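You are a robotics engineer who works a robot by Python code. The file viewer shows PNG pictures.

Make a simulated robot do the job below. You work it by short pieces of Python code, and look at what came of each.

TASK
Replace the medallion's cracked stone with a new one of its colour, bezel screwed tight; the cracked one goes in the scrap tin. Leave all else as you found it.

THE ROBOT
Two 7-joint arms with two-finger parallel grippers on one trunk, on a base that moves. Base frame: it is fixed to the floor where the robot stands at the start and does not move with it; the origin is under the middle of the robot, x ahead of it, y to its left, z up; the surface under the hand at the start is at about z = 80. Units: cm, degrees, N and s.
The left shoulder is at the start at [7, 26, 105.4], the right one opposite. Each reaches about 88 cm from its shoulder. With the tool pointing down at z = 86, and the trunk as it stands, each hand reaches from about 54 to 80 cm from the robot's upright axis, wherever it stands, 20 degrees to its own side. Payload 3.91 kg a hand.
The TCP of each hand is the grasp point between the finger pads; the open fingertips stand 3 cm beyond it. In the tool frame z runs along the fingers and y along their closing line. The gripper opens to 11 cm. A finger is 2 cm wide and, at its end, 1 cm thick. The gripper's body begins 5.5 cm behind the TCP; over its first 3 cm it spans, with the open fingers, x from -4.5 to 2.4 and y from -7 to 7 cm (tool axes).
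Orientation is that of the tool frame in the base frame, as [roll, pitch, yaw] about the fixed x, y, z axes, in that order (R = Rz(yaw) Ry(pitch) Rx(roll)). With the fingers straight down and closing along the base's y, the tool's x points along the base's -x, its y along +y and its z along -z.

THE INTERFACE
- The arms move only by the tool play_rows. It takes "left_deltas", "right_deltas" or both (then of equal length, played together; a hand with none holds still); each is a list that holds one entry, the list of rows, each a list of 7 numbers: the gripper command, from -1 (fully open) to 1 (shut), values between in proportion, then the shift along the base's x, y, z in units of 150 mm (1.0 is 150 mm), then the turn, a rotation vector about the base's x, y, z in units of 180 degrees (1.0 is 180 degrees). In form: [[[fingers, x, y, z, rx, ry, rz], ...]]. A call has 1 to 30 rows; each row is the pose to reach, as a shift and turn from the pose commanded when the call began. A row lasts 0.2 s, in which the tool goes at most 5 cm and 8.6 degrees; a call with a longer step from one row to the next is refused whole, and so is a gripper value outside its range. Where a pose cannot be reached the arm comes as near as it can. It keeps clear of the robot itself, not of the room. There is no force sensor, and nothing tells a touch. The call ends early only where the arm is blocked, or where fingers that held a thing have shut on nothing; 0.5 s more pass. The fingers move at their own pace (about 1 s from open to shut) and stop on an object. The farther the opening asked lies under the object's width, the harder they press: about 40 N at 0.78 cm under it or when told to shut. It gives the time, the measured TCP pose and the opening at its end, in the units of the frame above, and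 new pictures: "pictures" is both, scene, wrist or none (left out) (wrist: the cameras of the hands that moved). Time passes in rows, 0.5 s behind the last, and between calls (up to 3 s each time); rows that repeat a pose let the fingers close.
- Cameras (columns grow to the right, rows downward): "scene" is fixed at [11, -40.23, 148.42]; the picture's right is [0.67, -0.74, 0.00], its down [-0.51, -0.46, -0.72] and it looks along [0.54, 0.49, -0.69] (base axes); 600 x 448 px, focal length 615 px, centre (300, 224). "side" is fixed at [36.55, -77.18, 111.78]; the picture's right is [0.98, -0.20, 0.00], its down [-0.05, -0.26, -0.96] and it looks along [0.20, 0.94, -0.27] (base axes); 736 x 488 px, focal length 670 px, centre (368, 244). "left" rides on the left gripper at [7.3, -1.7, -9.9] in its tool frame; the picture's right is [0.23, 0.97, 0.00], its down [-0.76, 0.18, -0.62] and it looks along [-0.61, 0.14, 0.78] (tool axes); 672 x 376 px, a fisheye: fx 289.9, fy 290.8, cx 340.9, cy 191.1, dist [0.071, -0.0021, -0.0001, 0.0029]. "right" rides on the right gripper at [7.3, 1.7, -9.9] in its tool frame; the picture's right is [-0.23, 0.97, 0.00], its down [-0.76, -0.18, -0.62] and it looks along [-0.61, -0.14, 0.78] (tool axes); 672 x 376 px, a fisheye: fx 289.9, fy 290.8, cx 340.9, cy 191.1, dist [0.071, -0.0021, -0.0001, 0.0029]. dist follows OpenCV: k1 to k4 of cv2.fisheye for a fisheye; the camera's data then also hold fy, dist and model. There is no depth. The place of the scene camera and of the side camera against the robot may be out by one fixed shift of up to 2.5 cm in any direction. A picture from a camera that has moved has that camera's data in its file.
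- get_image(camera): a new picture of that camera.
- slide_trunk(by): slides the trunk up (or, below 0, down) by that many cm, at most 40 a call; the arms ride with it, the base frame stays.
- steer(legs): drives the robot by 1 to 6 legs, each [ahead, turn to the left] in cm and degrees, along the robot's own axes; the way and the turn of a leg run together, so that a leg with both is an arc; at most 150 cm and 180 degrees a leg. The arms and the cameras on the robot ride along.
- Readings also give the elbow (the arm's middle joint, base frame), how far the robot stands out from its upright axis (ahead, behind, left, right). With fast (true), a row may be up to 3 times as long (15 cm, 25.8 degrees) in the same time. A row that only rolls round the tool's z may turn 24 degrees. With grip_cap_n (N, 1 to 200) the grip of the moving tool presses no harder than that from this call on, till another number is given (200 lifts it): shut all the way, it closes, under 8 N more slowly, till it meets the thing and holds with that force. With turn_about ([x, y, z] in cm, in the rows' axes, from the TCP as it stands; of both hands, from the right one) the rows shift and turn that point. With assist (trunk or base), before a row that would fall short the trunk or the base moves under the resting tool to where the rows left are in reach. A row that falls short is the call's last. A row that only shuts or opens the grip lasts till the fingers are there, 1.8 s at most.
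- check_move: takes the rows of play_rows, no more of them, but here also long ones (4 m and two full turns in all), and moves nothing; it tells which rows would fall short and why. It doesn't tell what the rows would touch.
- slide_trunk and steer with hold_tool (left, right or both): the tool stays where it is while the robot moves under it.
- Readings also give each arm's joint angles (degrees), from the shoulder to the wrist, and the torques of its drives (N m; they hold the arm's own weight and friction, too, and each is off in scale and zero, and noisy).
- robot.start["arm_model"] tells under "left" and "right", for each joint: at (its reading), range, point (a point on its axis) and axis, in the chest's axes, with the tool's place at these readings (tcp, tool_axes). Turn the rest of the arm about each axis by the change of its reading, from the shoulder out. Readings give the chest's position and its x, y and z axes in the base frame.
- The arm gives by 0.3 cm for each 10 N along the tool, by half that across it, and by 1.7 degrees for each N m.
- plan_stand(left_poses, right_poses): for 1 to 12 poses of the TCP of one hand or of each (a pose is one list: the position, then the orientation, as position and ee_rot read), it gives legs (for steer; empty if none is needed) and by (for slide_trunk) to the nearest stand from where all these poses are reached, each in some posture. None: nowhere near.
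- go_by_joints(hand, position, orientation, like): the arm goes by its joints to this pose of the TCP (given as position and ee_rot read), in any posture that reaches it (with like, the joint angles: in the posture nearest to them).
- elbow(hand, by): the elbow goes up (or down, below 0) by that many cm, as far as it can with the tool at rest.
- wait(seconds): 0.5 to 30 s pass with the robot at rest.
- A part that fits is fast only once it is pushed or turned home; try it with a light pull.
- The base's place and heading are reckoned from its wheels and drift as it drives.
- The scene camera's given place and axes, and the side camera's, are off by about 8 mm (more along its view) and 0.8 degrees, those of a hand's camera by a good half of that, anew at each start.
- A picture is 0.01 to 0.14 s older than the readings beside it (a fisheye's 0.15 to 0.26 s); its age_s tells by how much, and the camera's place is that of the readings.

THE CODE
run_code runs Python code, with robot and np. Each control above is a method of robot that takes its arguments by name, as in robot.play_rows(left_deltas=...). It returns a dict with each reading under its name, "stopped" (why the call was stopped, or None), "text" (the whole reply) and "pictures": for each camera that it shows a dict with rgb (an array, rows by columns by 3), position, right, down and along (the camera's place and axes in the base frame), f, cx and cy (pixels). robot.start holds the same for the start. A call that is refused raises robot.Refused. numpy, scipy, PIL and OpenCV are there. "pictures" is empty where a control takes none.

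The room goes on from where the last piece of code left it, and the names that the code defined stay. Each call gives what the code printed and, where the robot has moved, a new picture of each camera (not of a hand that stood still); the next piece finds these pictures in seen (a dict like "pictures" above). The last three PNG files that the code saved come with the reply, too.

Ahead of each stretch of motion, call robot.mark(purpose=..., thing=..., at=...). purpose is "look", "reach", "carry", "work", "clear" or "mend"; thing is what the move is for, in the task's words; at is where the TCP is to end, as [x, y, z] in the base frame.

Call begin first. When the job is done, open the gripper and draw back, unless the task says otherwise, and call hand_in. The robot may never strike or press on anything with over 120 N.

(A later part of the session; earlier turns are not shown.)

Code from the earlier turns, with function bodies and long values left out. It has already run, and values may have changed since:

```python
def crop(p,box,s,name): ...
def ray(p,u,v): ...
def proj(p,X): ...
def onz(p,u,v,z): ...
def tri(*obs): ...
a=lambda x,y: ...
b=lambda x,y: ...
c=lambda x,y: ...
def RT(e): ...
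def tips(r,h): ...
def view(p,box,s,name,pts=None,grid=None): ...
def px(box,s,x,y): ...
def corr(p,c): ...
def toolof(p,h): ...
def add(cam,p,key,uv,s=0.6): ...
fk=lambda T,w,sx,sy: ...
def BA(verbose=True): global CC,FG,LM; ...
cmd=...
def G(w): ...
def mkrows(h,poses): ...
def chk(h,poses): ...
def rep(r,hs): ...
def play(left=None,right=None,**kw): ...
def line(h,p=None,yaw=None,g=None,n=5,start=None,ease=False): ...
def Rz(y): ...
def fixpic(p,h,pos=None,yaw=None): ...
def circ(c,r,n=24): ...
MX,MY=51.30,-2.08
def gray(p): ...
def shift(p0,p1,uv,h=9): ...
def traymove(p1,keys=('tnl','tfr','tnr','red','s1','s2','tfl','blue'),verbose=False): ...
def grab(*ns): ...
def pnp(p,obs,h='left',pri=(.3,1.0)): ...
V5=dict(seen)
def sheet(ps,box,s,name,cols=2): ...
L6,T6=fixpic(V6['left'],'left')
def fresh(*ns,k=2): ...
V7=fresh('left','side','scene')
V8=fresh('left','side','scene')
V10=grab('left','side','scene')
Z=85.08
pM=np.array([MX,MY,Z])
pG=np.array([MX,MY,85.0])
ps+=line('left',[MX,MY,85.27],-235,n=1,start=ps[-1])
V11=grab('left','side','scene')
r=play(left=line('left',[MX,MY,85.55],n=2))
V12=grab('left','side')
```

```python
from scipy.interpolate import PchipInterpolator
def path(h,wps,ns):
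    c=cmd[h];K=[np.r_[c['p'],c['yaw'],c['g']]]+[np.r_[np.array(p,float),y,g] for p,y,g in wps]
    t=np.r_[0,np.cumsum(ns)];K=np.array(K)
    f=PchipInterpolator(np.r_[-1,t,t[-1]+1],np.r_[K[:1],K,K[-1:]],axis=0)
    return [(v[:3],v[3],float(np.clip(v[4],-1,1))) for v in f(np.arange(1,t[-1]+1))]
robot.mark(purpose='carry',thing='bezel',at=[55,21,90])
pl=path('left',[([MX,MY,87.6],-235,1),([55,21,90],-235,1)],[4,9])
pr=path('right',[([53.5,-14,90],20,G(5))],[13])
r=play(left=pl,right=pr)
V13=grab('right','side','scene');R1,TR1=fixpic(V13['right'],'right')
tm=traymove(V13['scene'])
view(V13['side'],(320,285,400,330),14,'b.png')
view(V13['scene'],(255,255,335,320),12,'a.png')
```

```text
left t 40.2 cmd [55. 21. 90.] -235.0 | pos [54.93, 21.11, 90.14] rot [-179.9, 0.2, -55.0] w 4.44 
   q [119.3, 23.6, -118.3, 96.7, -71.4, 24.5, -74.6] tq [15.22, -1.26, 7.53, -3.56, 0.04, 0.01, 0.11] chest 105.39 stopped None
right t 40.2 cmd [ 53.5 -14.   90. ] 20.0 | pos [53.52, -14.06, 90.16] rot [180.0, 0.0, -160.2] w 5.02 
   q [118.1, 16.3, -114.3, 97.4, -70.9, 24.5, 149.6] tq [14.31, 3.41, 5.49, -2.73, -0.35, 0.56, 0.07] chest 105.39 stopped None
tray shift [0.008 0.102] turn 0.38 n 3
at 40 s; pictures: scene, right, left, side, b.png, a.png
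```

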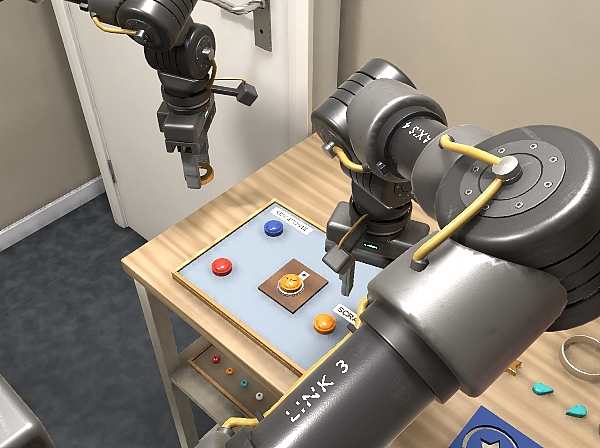

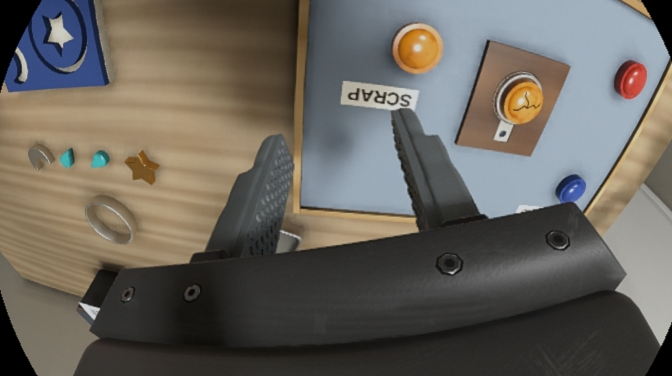

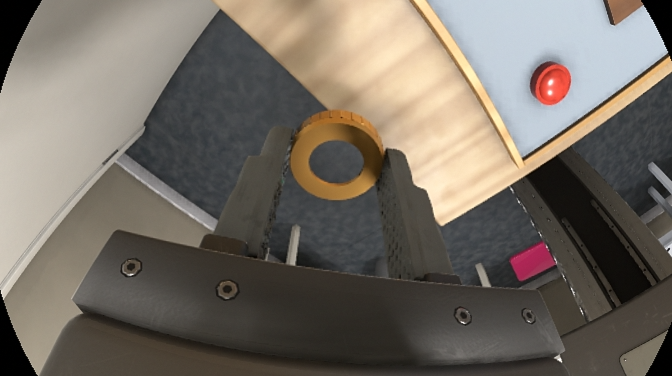

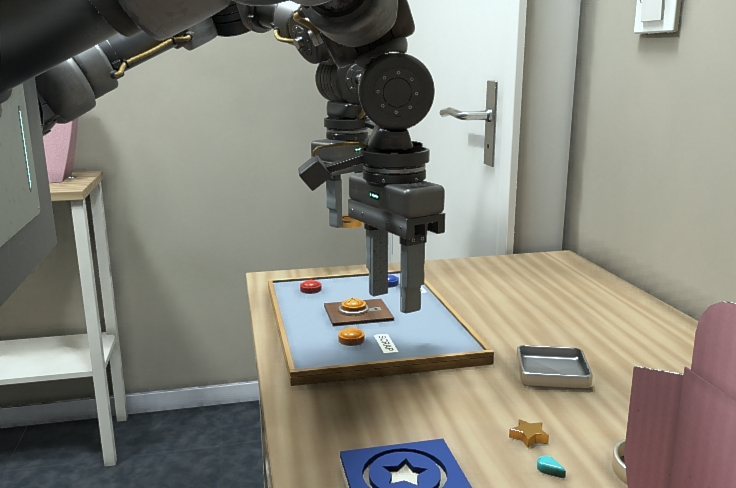

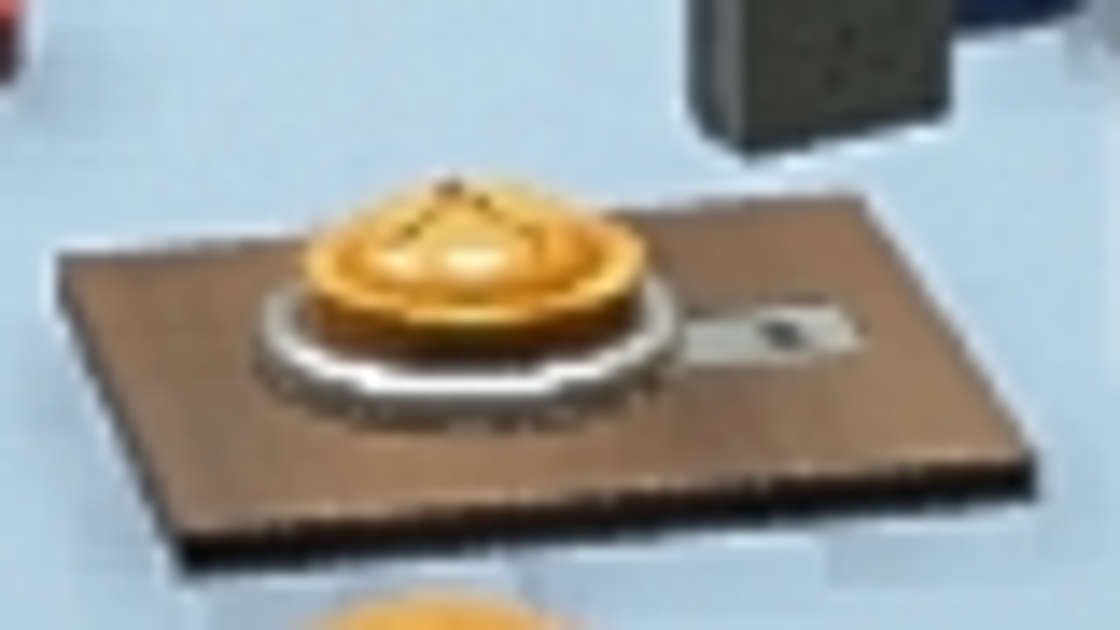

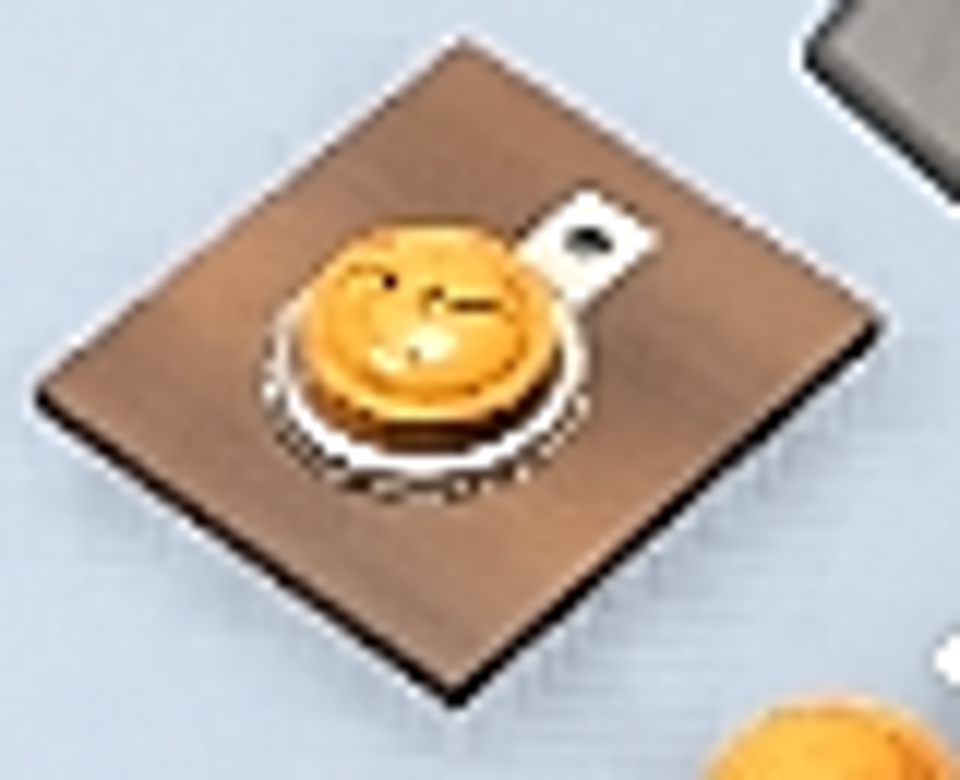

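```python
LM0=dict(LM)
def moved(X,t=(-.035,.085,.3)):
    return LM0['bez']+Rz(t[2])@(np.array(X)-LM0['bez'])+[t[0],t[1],0]
LN={k:moved(v) for k,v in LM0.items()}
Cc=LN['bez'].copy()
pts2=np.r_[circ([Cc[0],Cc[1],82.45],1.5),circ([Cc[0],Cc[1],81.85],1.85),circ(LN['amber'],1.5),[LN[k] for k in['pnl','pnr','pfl','pfr','s1','s2','s3','s4']]]
tp=np.array([TR1[0]+TR1[1]@np.array([x,y,3]) for x in(-.96,.96) for y in(-2.6,2.6)])
view(corr(R1,CC['right']),(335,15,580,165),5.5,'a.png',np.r_[pts2,tp])
view(corr(V13['side'],CC['side']),(320,275,430,355),11,'b.png',np.r_[pts2,tp])
view(corr(V13['scene'],CC['scene']),(250,250,370,340),10,'c.png',np.r_[pts2,tp])
for y in (35,45,60):
    chk('right',[([51.3,-2,87],y,-1),([51.3,-2,85],y,-1),([51.3,-2,89],y,-1),([69,-20,89],y,-1),([69,-20,83.5],y,-1),([69,-20,89],y,-1),([49.65,-9.9,88],y,-1),([49.65,-9.9,84.3],y,-1),([51.3,-2,87],y,-1)])
```

```text
every row is in reach
every row is in reach
every row is in reach
at 40 s; pictures: scene, side, a.png, b.png, c.png
```

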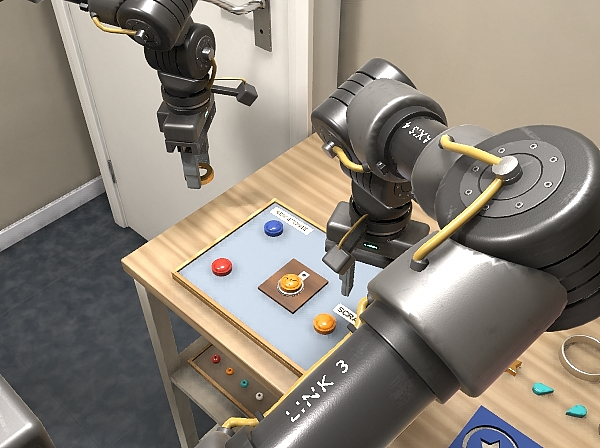

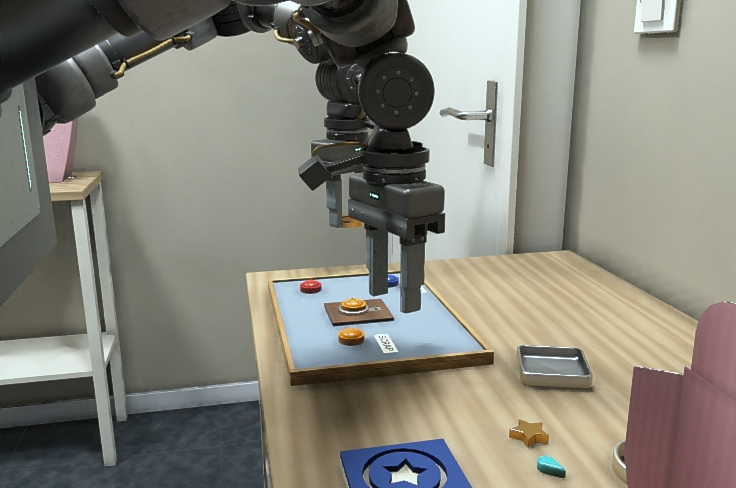

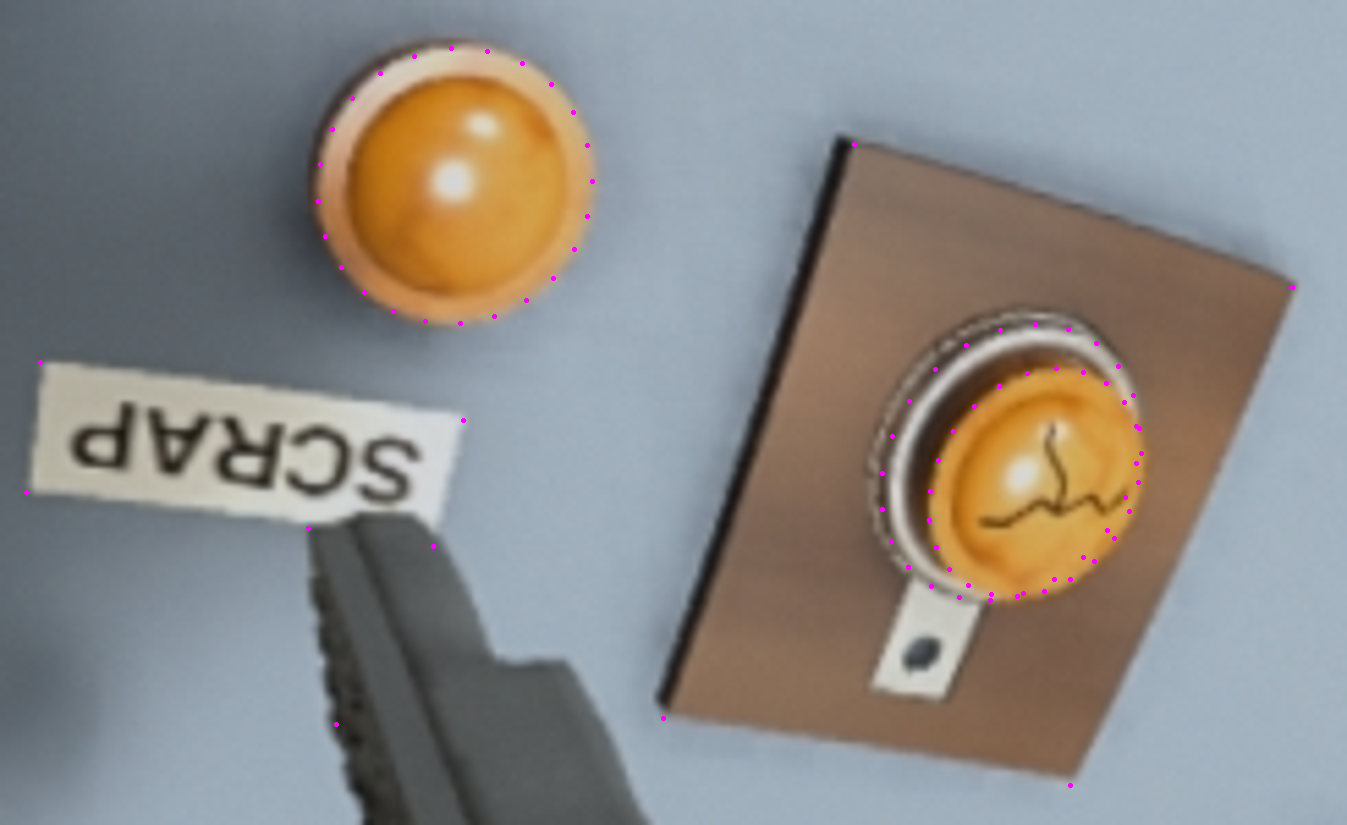

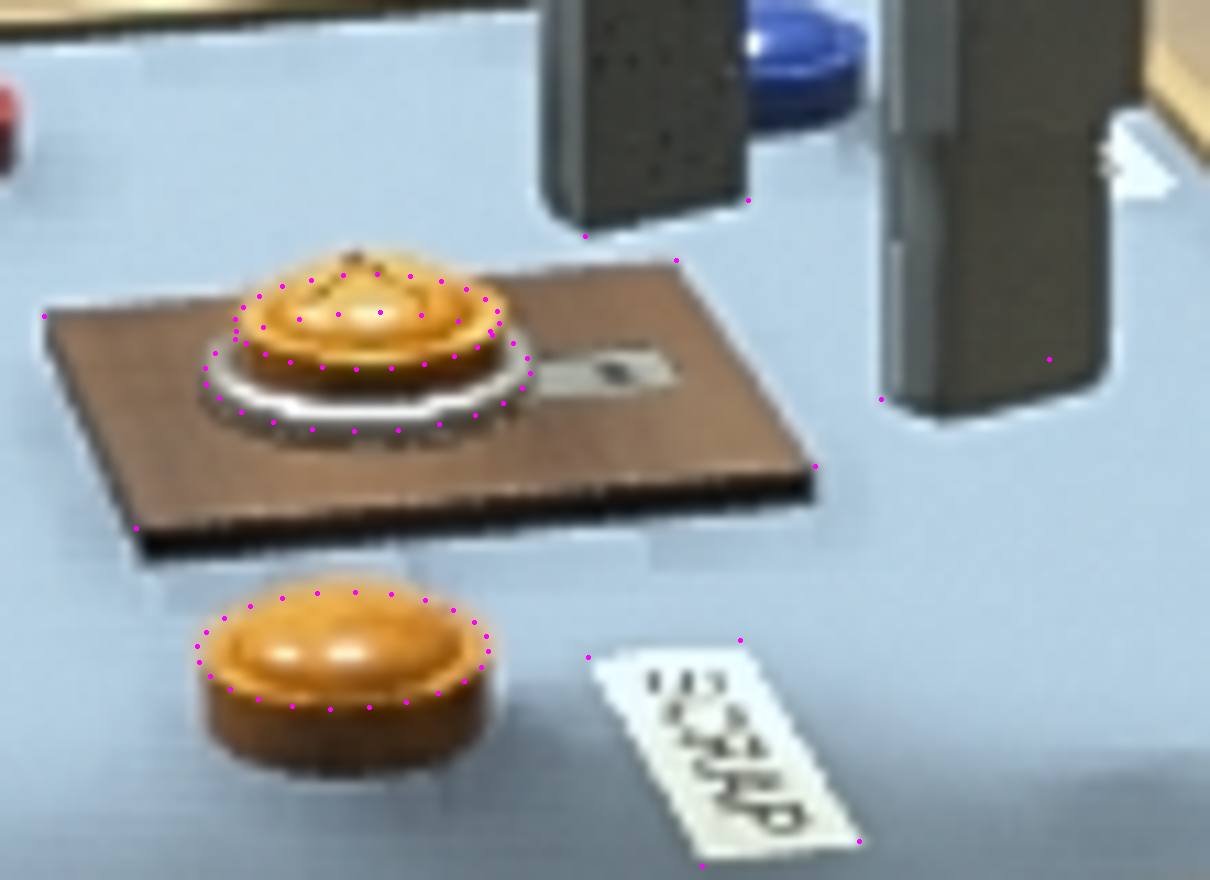

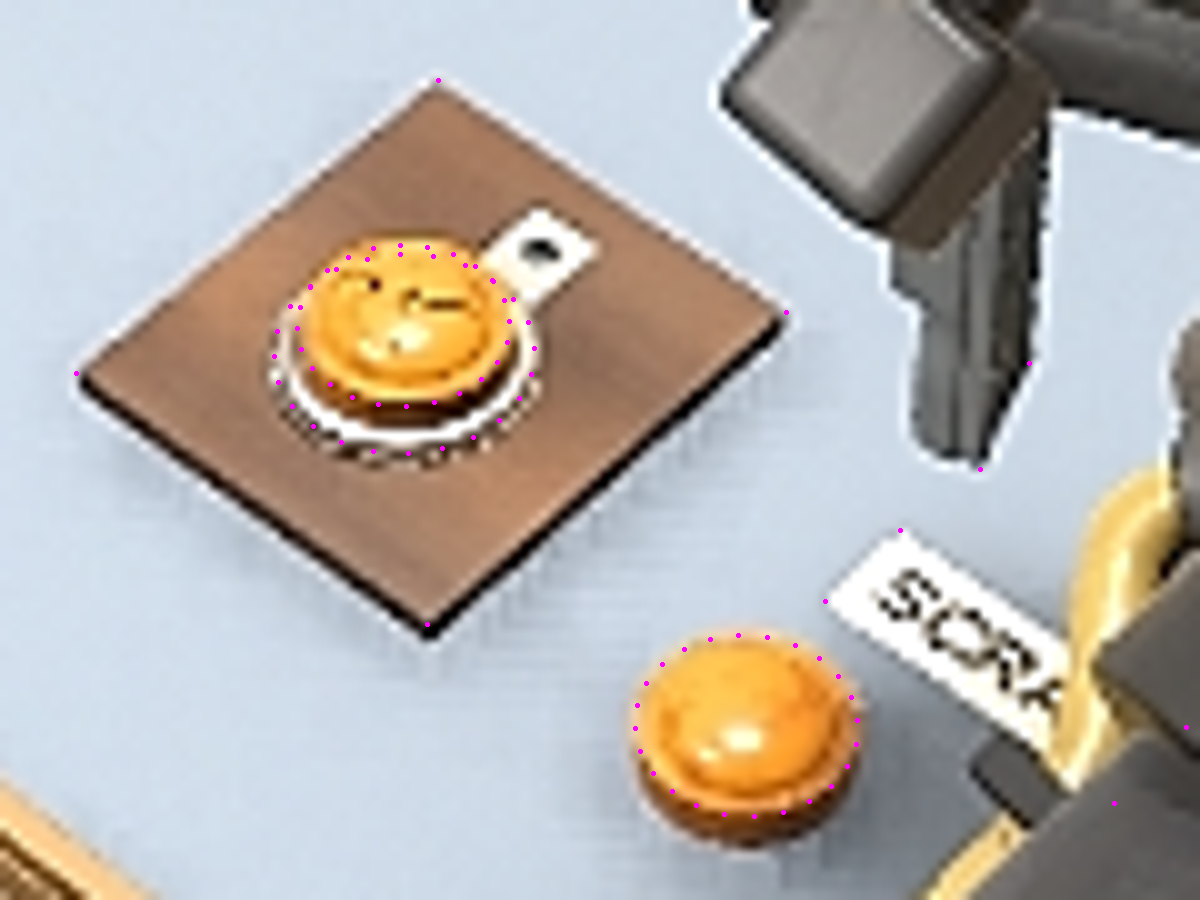

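```python
CX,CY=51.29,-2.0;YR=45
robot.mark(purpose='reach',thing='cracked stone',at=[CX,CY,85.02])
pr=path('right',[([CX,CY,87.3],YR,G(4.4)),([CX,CY,85.02],YR,G(4.4))],[7,4])
r=play(right=pr)
V14=grab('right','side','scene');R2,TR2=fixpic(V14['right'],'right')
def ftips(T,w): return np.array([T[0]+T[1]@np.array([x,y,3]) for x in(-.96,.96) for y in(-w/2-.1,w/2+.1)])
pts2=np.r_[circ([CX,CY,82.47],1.5),circ([CX,CY,81.85],1.85),circ(LN['amber'],1.5),[LN[k] for k in['pnl','pnr','pfl','pfr','s1','s2','s3','s4']]]
view(corr(R2,CC['right']),(240,30,470,230),5,'a.png',np.r_[pts2,ftips(TR2,4.4)])
view(corr(V14['side'],CC['side']),(320,275,400,335),13,'b.png',ftips(TR2,4.4))
```

```text
right t 42.7 cmd [51.29 -2.   85.02] 45.0 | pos [51.23, -2.11, 84.86] rot [-179.8, -0.3, -135.1] w 4.42 
   q [113.4, -0.1, -114.7, 91.9, -64.8, 22.5, 137.0] tq [14.15, 6.36, 5.5, -1.68, -0.34, 0.44, 0.06] chest 105.41 stopped None
at 43 s; pictures: scene, right, side, a.png, b.png
```

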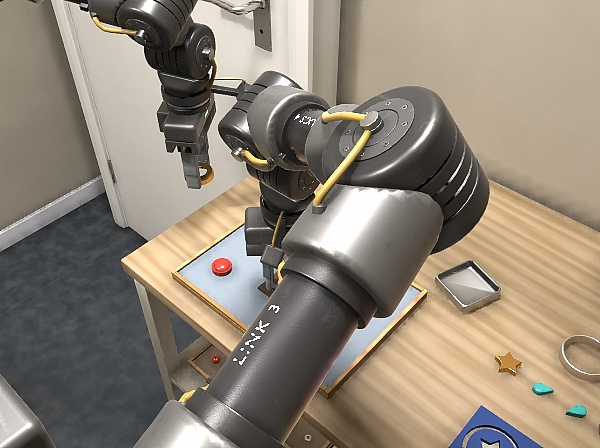

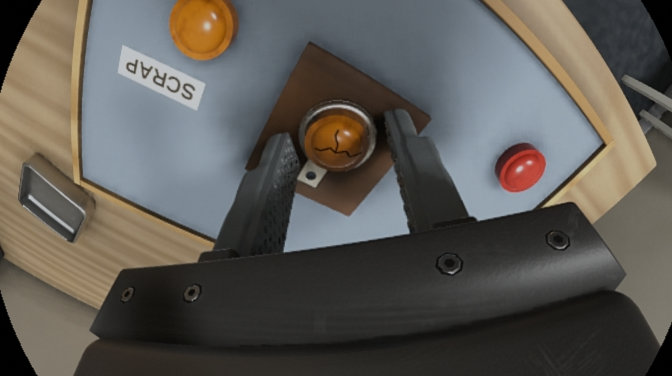

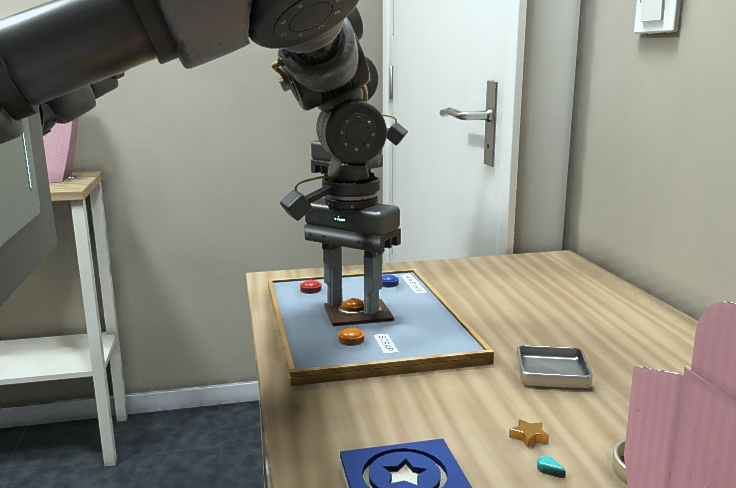

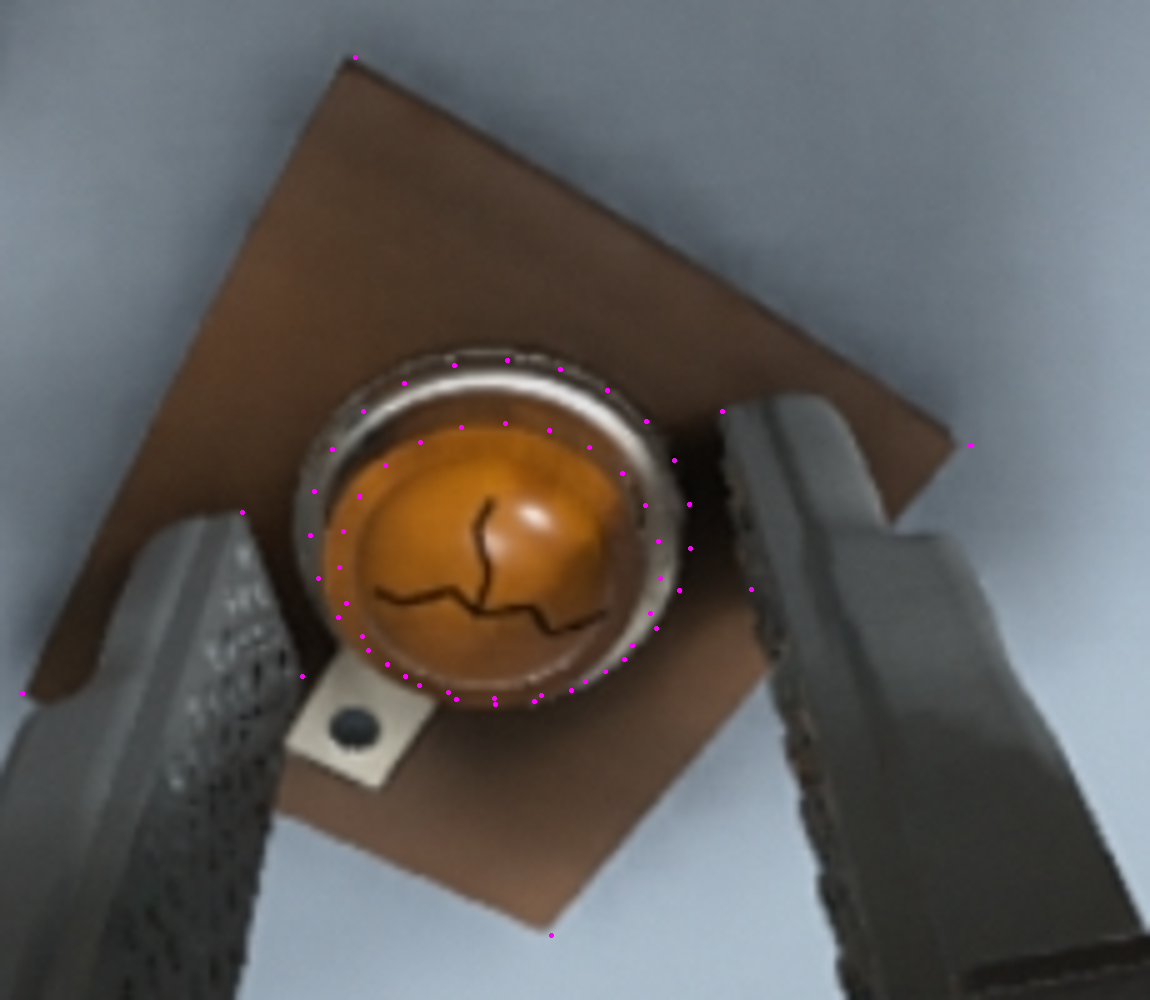

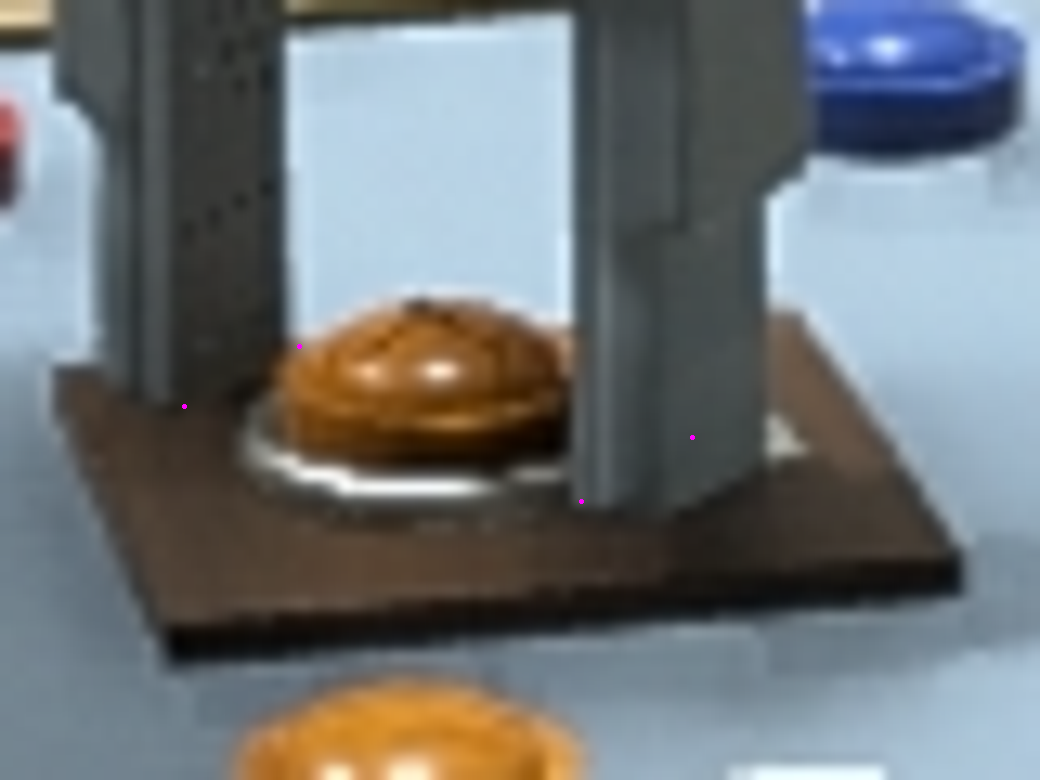

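```python
OFF=np.array([.11,-.06,0]);PC=np.array([CX,CY,85.02])+OFF
robot.mark(purpose='reach',thing='cracked stone',at=PC.tolist())
r=play(right=[(PC,YR,G(4.0)),(PC,YR,1.),(PC,YR,1.)],grip_cap_n=15)
V15=grab('right','side')
if 2.6<r['right_width']<3.25:
    TIN=np.array([69.0,-20.1,83.55])
    robot.mark(purpose='carry',thing='cracked stone',at=TIN.tolist())
    r=play(right=path('right',[(PC+[0,0,2.2],YR,1)],[4]))
V16=grab('right','side')
sheet([V15['right'],V16['right']],(265,50,415,210),5,'a.png')
sheet([V15['side'],V16['side']],(320,270,400,330),9,'b.png')
Sc=corr(V14['scene'],CC['scene'])
tin=np.array([[69,-20.1,81.5]+Rz(-19)@[x,y,0] for x in(-3.6,0,3.6) for y in(-3.6,0,3.6)])
view(Sc,(425,250,510,320),10,'c.png',tin)
```

```text
right t 44.4 cmd [51.4  -2.06 85.02] 45.0 | pos [51.31, -2.07, 84.86] rot [-179.9, -0.2, -135.3] w 3.66 
   q [113.3, -0.1, -114.8, 91.5, -64.9, 22.7, 136.6] tq [13.17, 5.56, 5.27, -2.56, -0.49, 0.36, 0.05] chest 105.41 stopped None
at 44 s; pictures: scene, right, side, a.png, b.png, c.png
```

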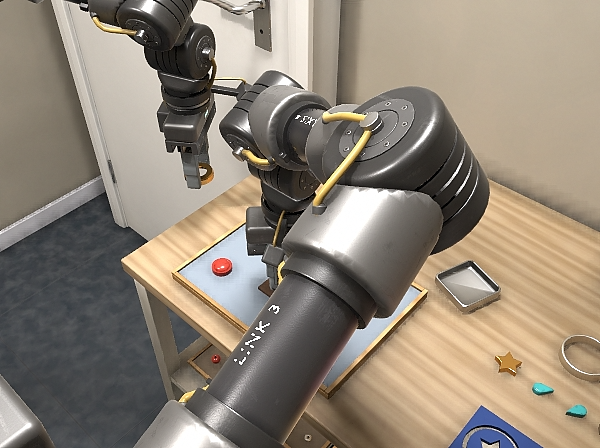

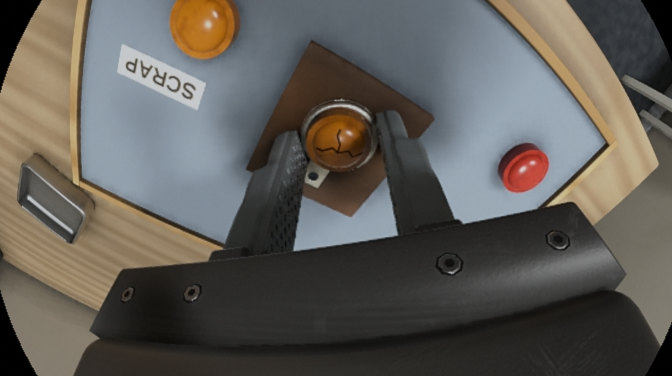

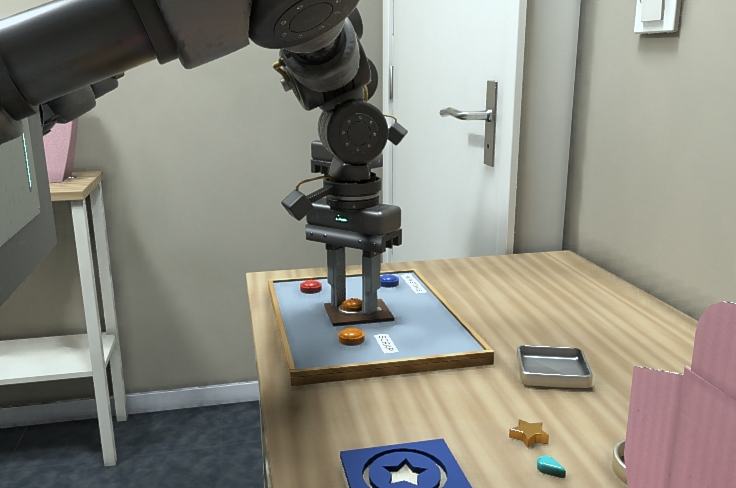

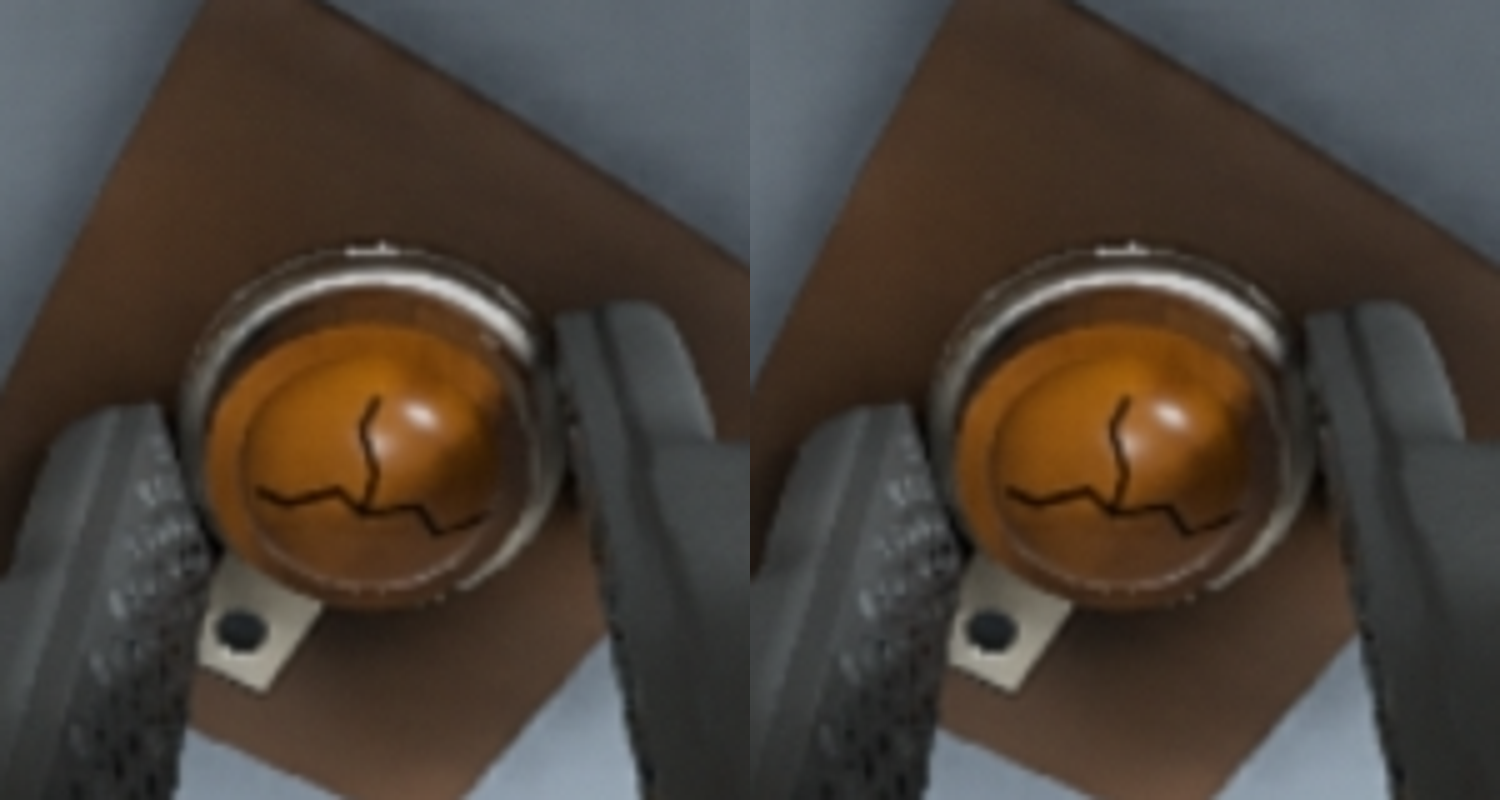

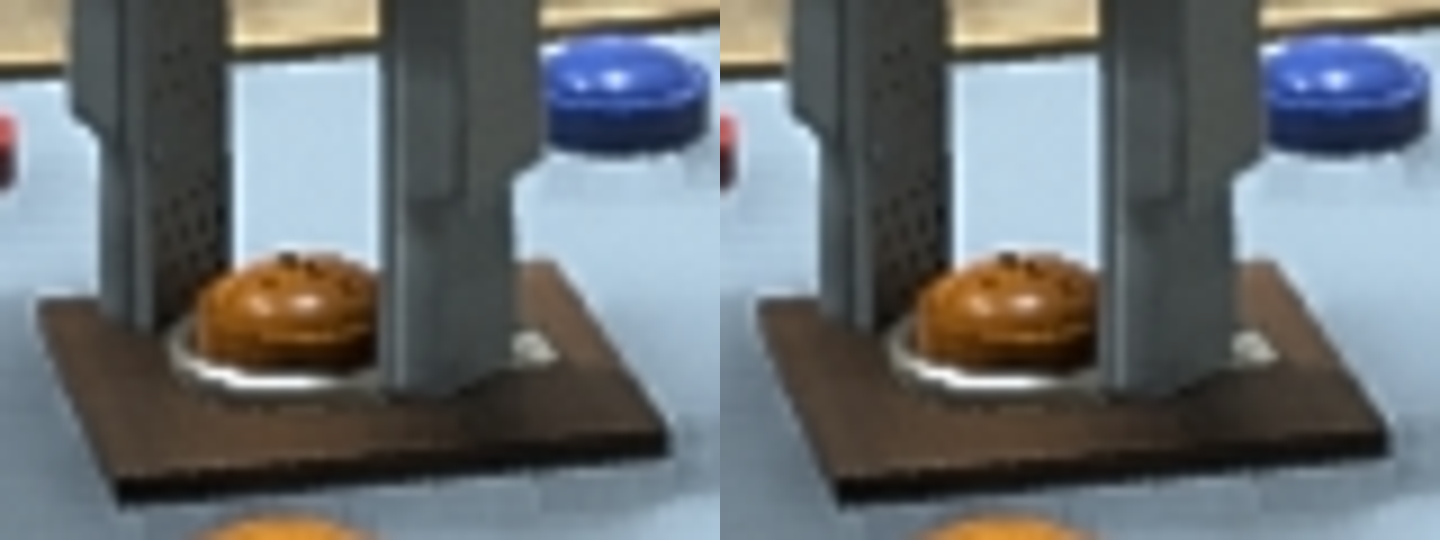

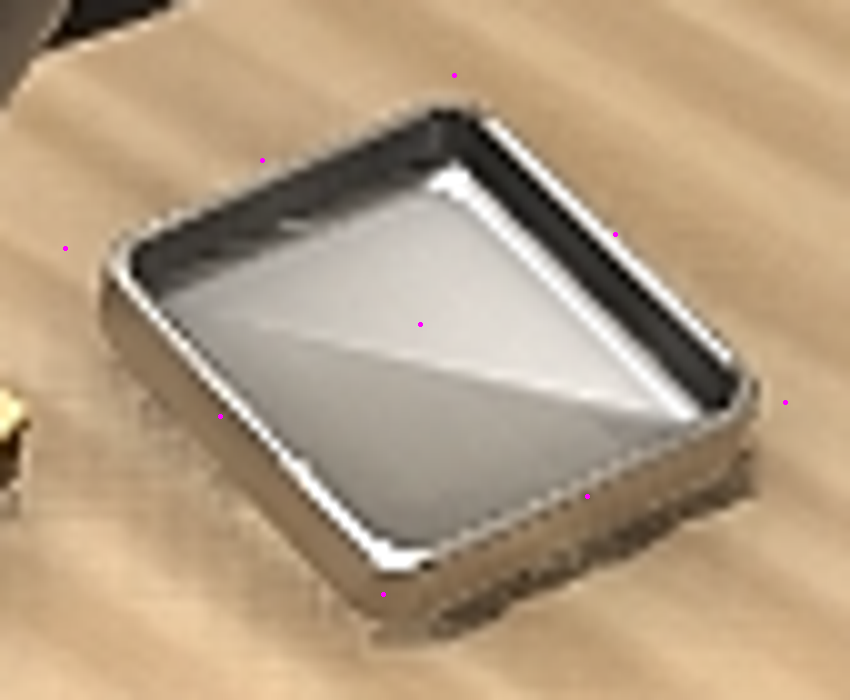

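```python
PC0=PC.copy();PC=PC0+[0,0,.17]
robot.mark(purpose='mend',thing='cracked stone',at=PC.tolist())
r=play(right=[(PC0,YR,G(4.2)),(PC,YR,G(4.2)),(PC,YR,G(4.2)),(PC,YR,1.),(PC,YR,1.)])
V15=grab('right','side')
TIN=np.array([69.0,-20.2,83.7])
if 2.6<r['right_width']<3.25:
    robot.mark(purpose='carry',thing='cracked stone',at=TIN.tolist())
    r=play(right=path('right',[(PC+[0,0,2.2],YR,1)],[4]))
V16=grab('right','side')
sheet([V15['right'],V16['right']],(265,50,415,210),5,'a.png')
sheet([V15['side'],V16['side']],(320,270,400,330),9,'b.png')
```

```text
right t 47.4 cmd [51.4  -2.06 85.19] 45.0 | pos [51.44, -2.11, 85.16] rot [-179.9, -0.1, -135.3] w 2.9 
   q [113.4, 0.1, -114.6, 91.5, -65.0, 22.8, 136.5] tq [13.29, 5.42, 5.14, -2.23, -0.58, 0.52, 0.0] chest 105.41 stopped None
right t 48.7 cmd [51.4  -2.06 87.39] 45.0 | pos [51.39, -1.94, 87.44] rot [-179.9, -0.2, -135.1] w 2.9 
   q [115.6, 0.4, -113.2, 91.4, -66.5, 25.0, 136.1] tq [13.57, 6.54, 5.6, -2.11, -0.53, 0.46, -0.03] chest 105.41 stopped None
at 49 s; pictures: scene, right, side, a.png, b.png
```

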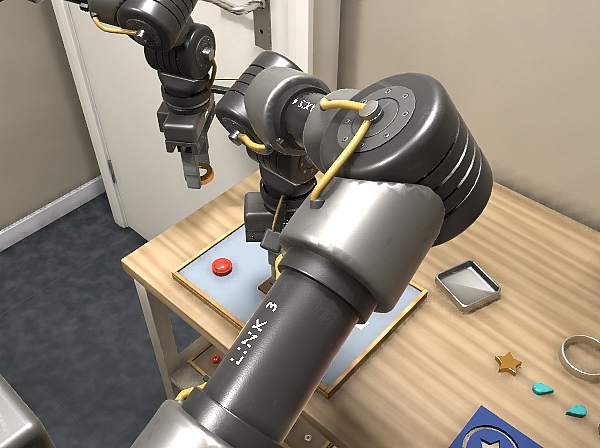

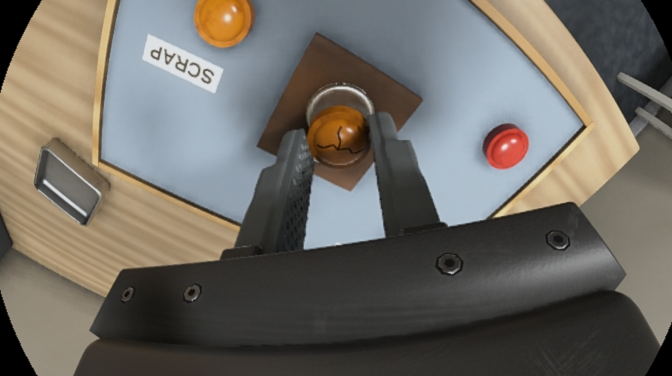

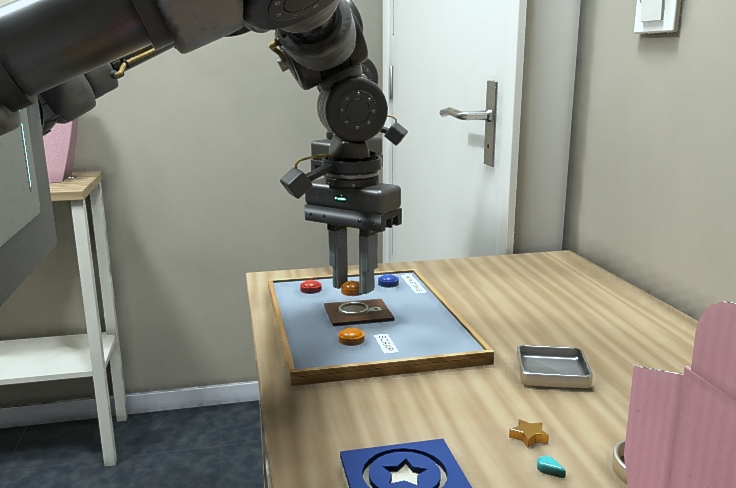

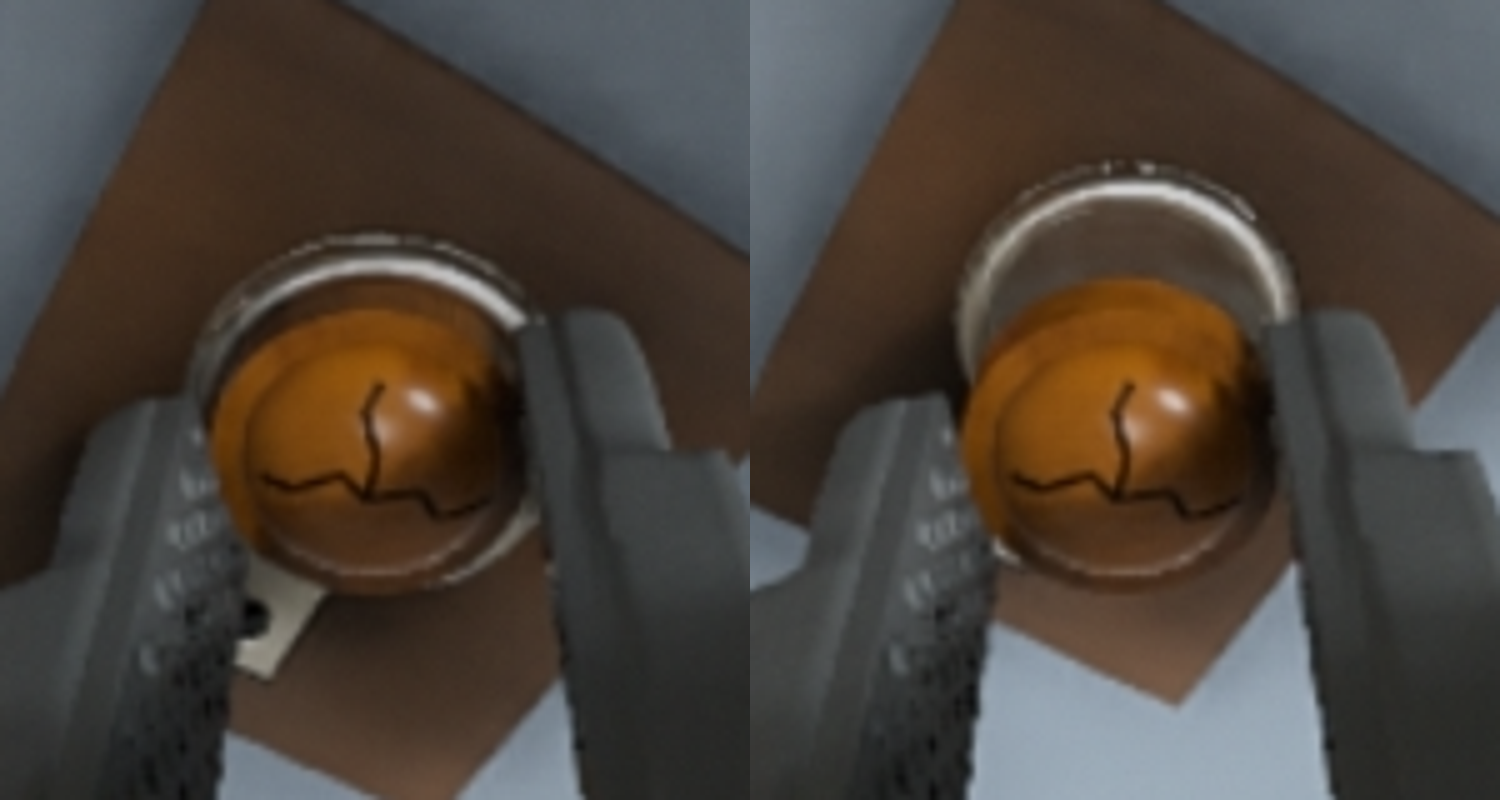

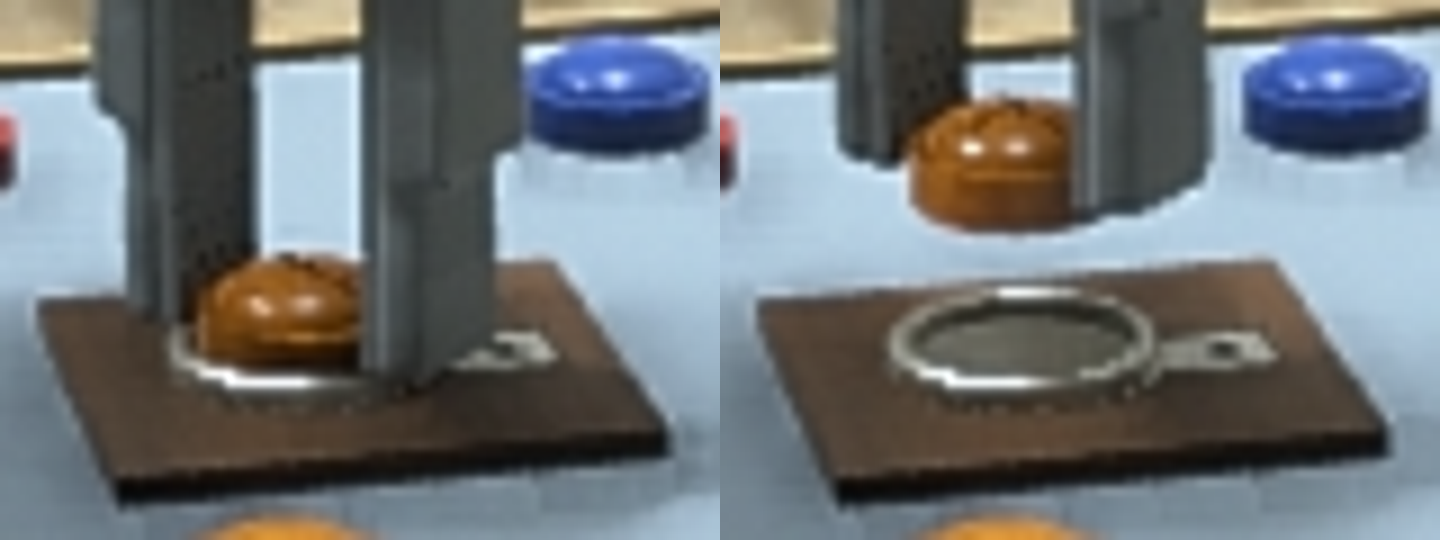

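```python
TIN=np.array([69.05,-20.2,83.75])
robot.mark(purpose='carry',thing='cracked stone',at=TIN.tolist())
r=play(right=path('right',[([TIN[0],TIN[1],87.0],YR,1),(TIN,YR,1)],[10,5]))
V17=grab('right','side','scene')
view(V17['right'],(230,30,450,240),4,'a.png')
view(V17['side'],(500,320,610,400),9,'b.png')
```

```text
right t 52.2 cmd [ 69.05 -20.2   83.75] 45.0 | pos [69.01, -20.31, 83.72] rot [-180.0, -0.3, -135.1] w 2.9 
   q [105.1, 2.1, -136.6, 43.9, -66.7, 42.9, 89.6] tq [17.08, 3.01, 2.79, -3.33, -0.37, 0.49, 0.1] chest 105.45 stopped None
at 52 s; pictures: scene, right, side, a.png, b.png
```

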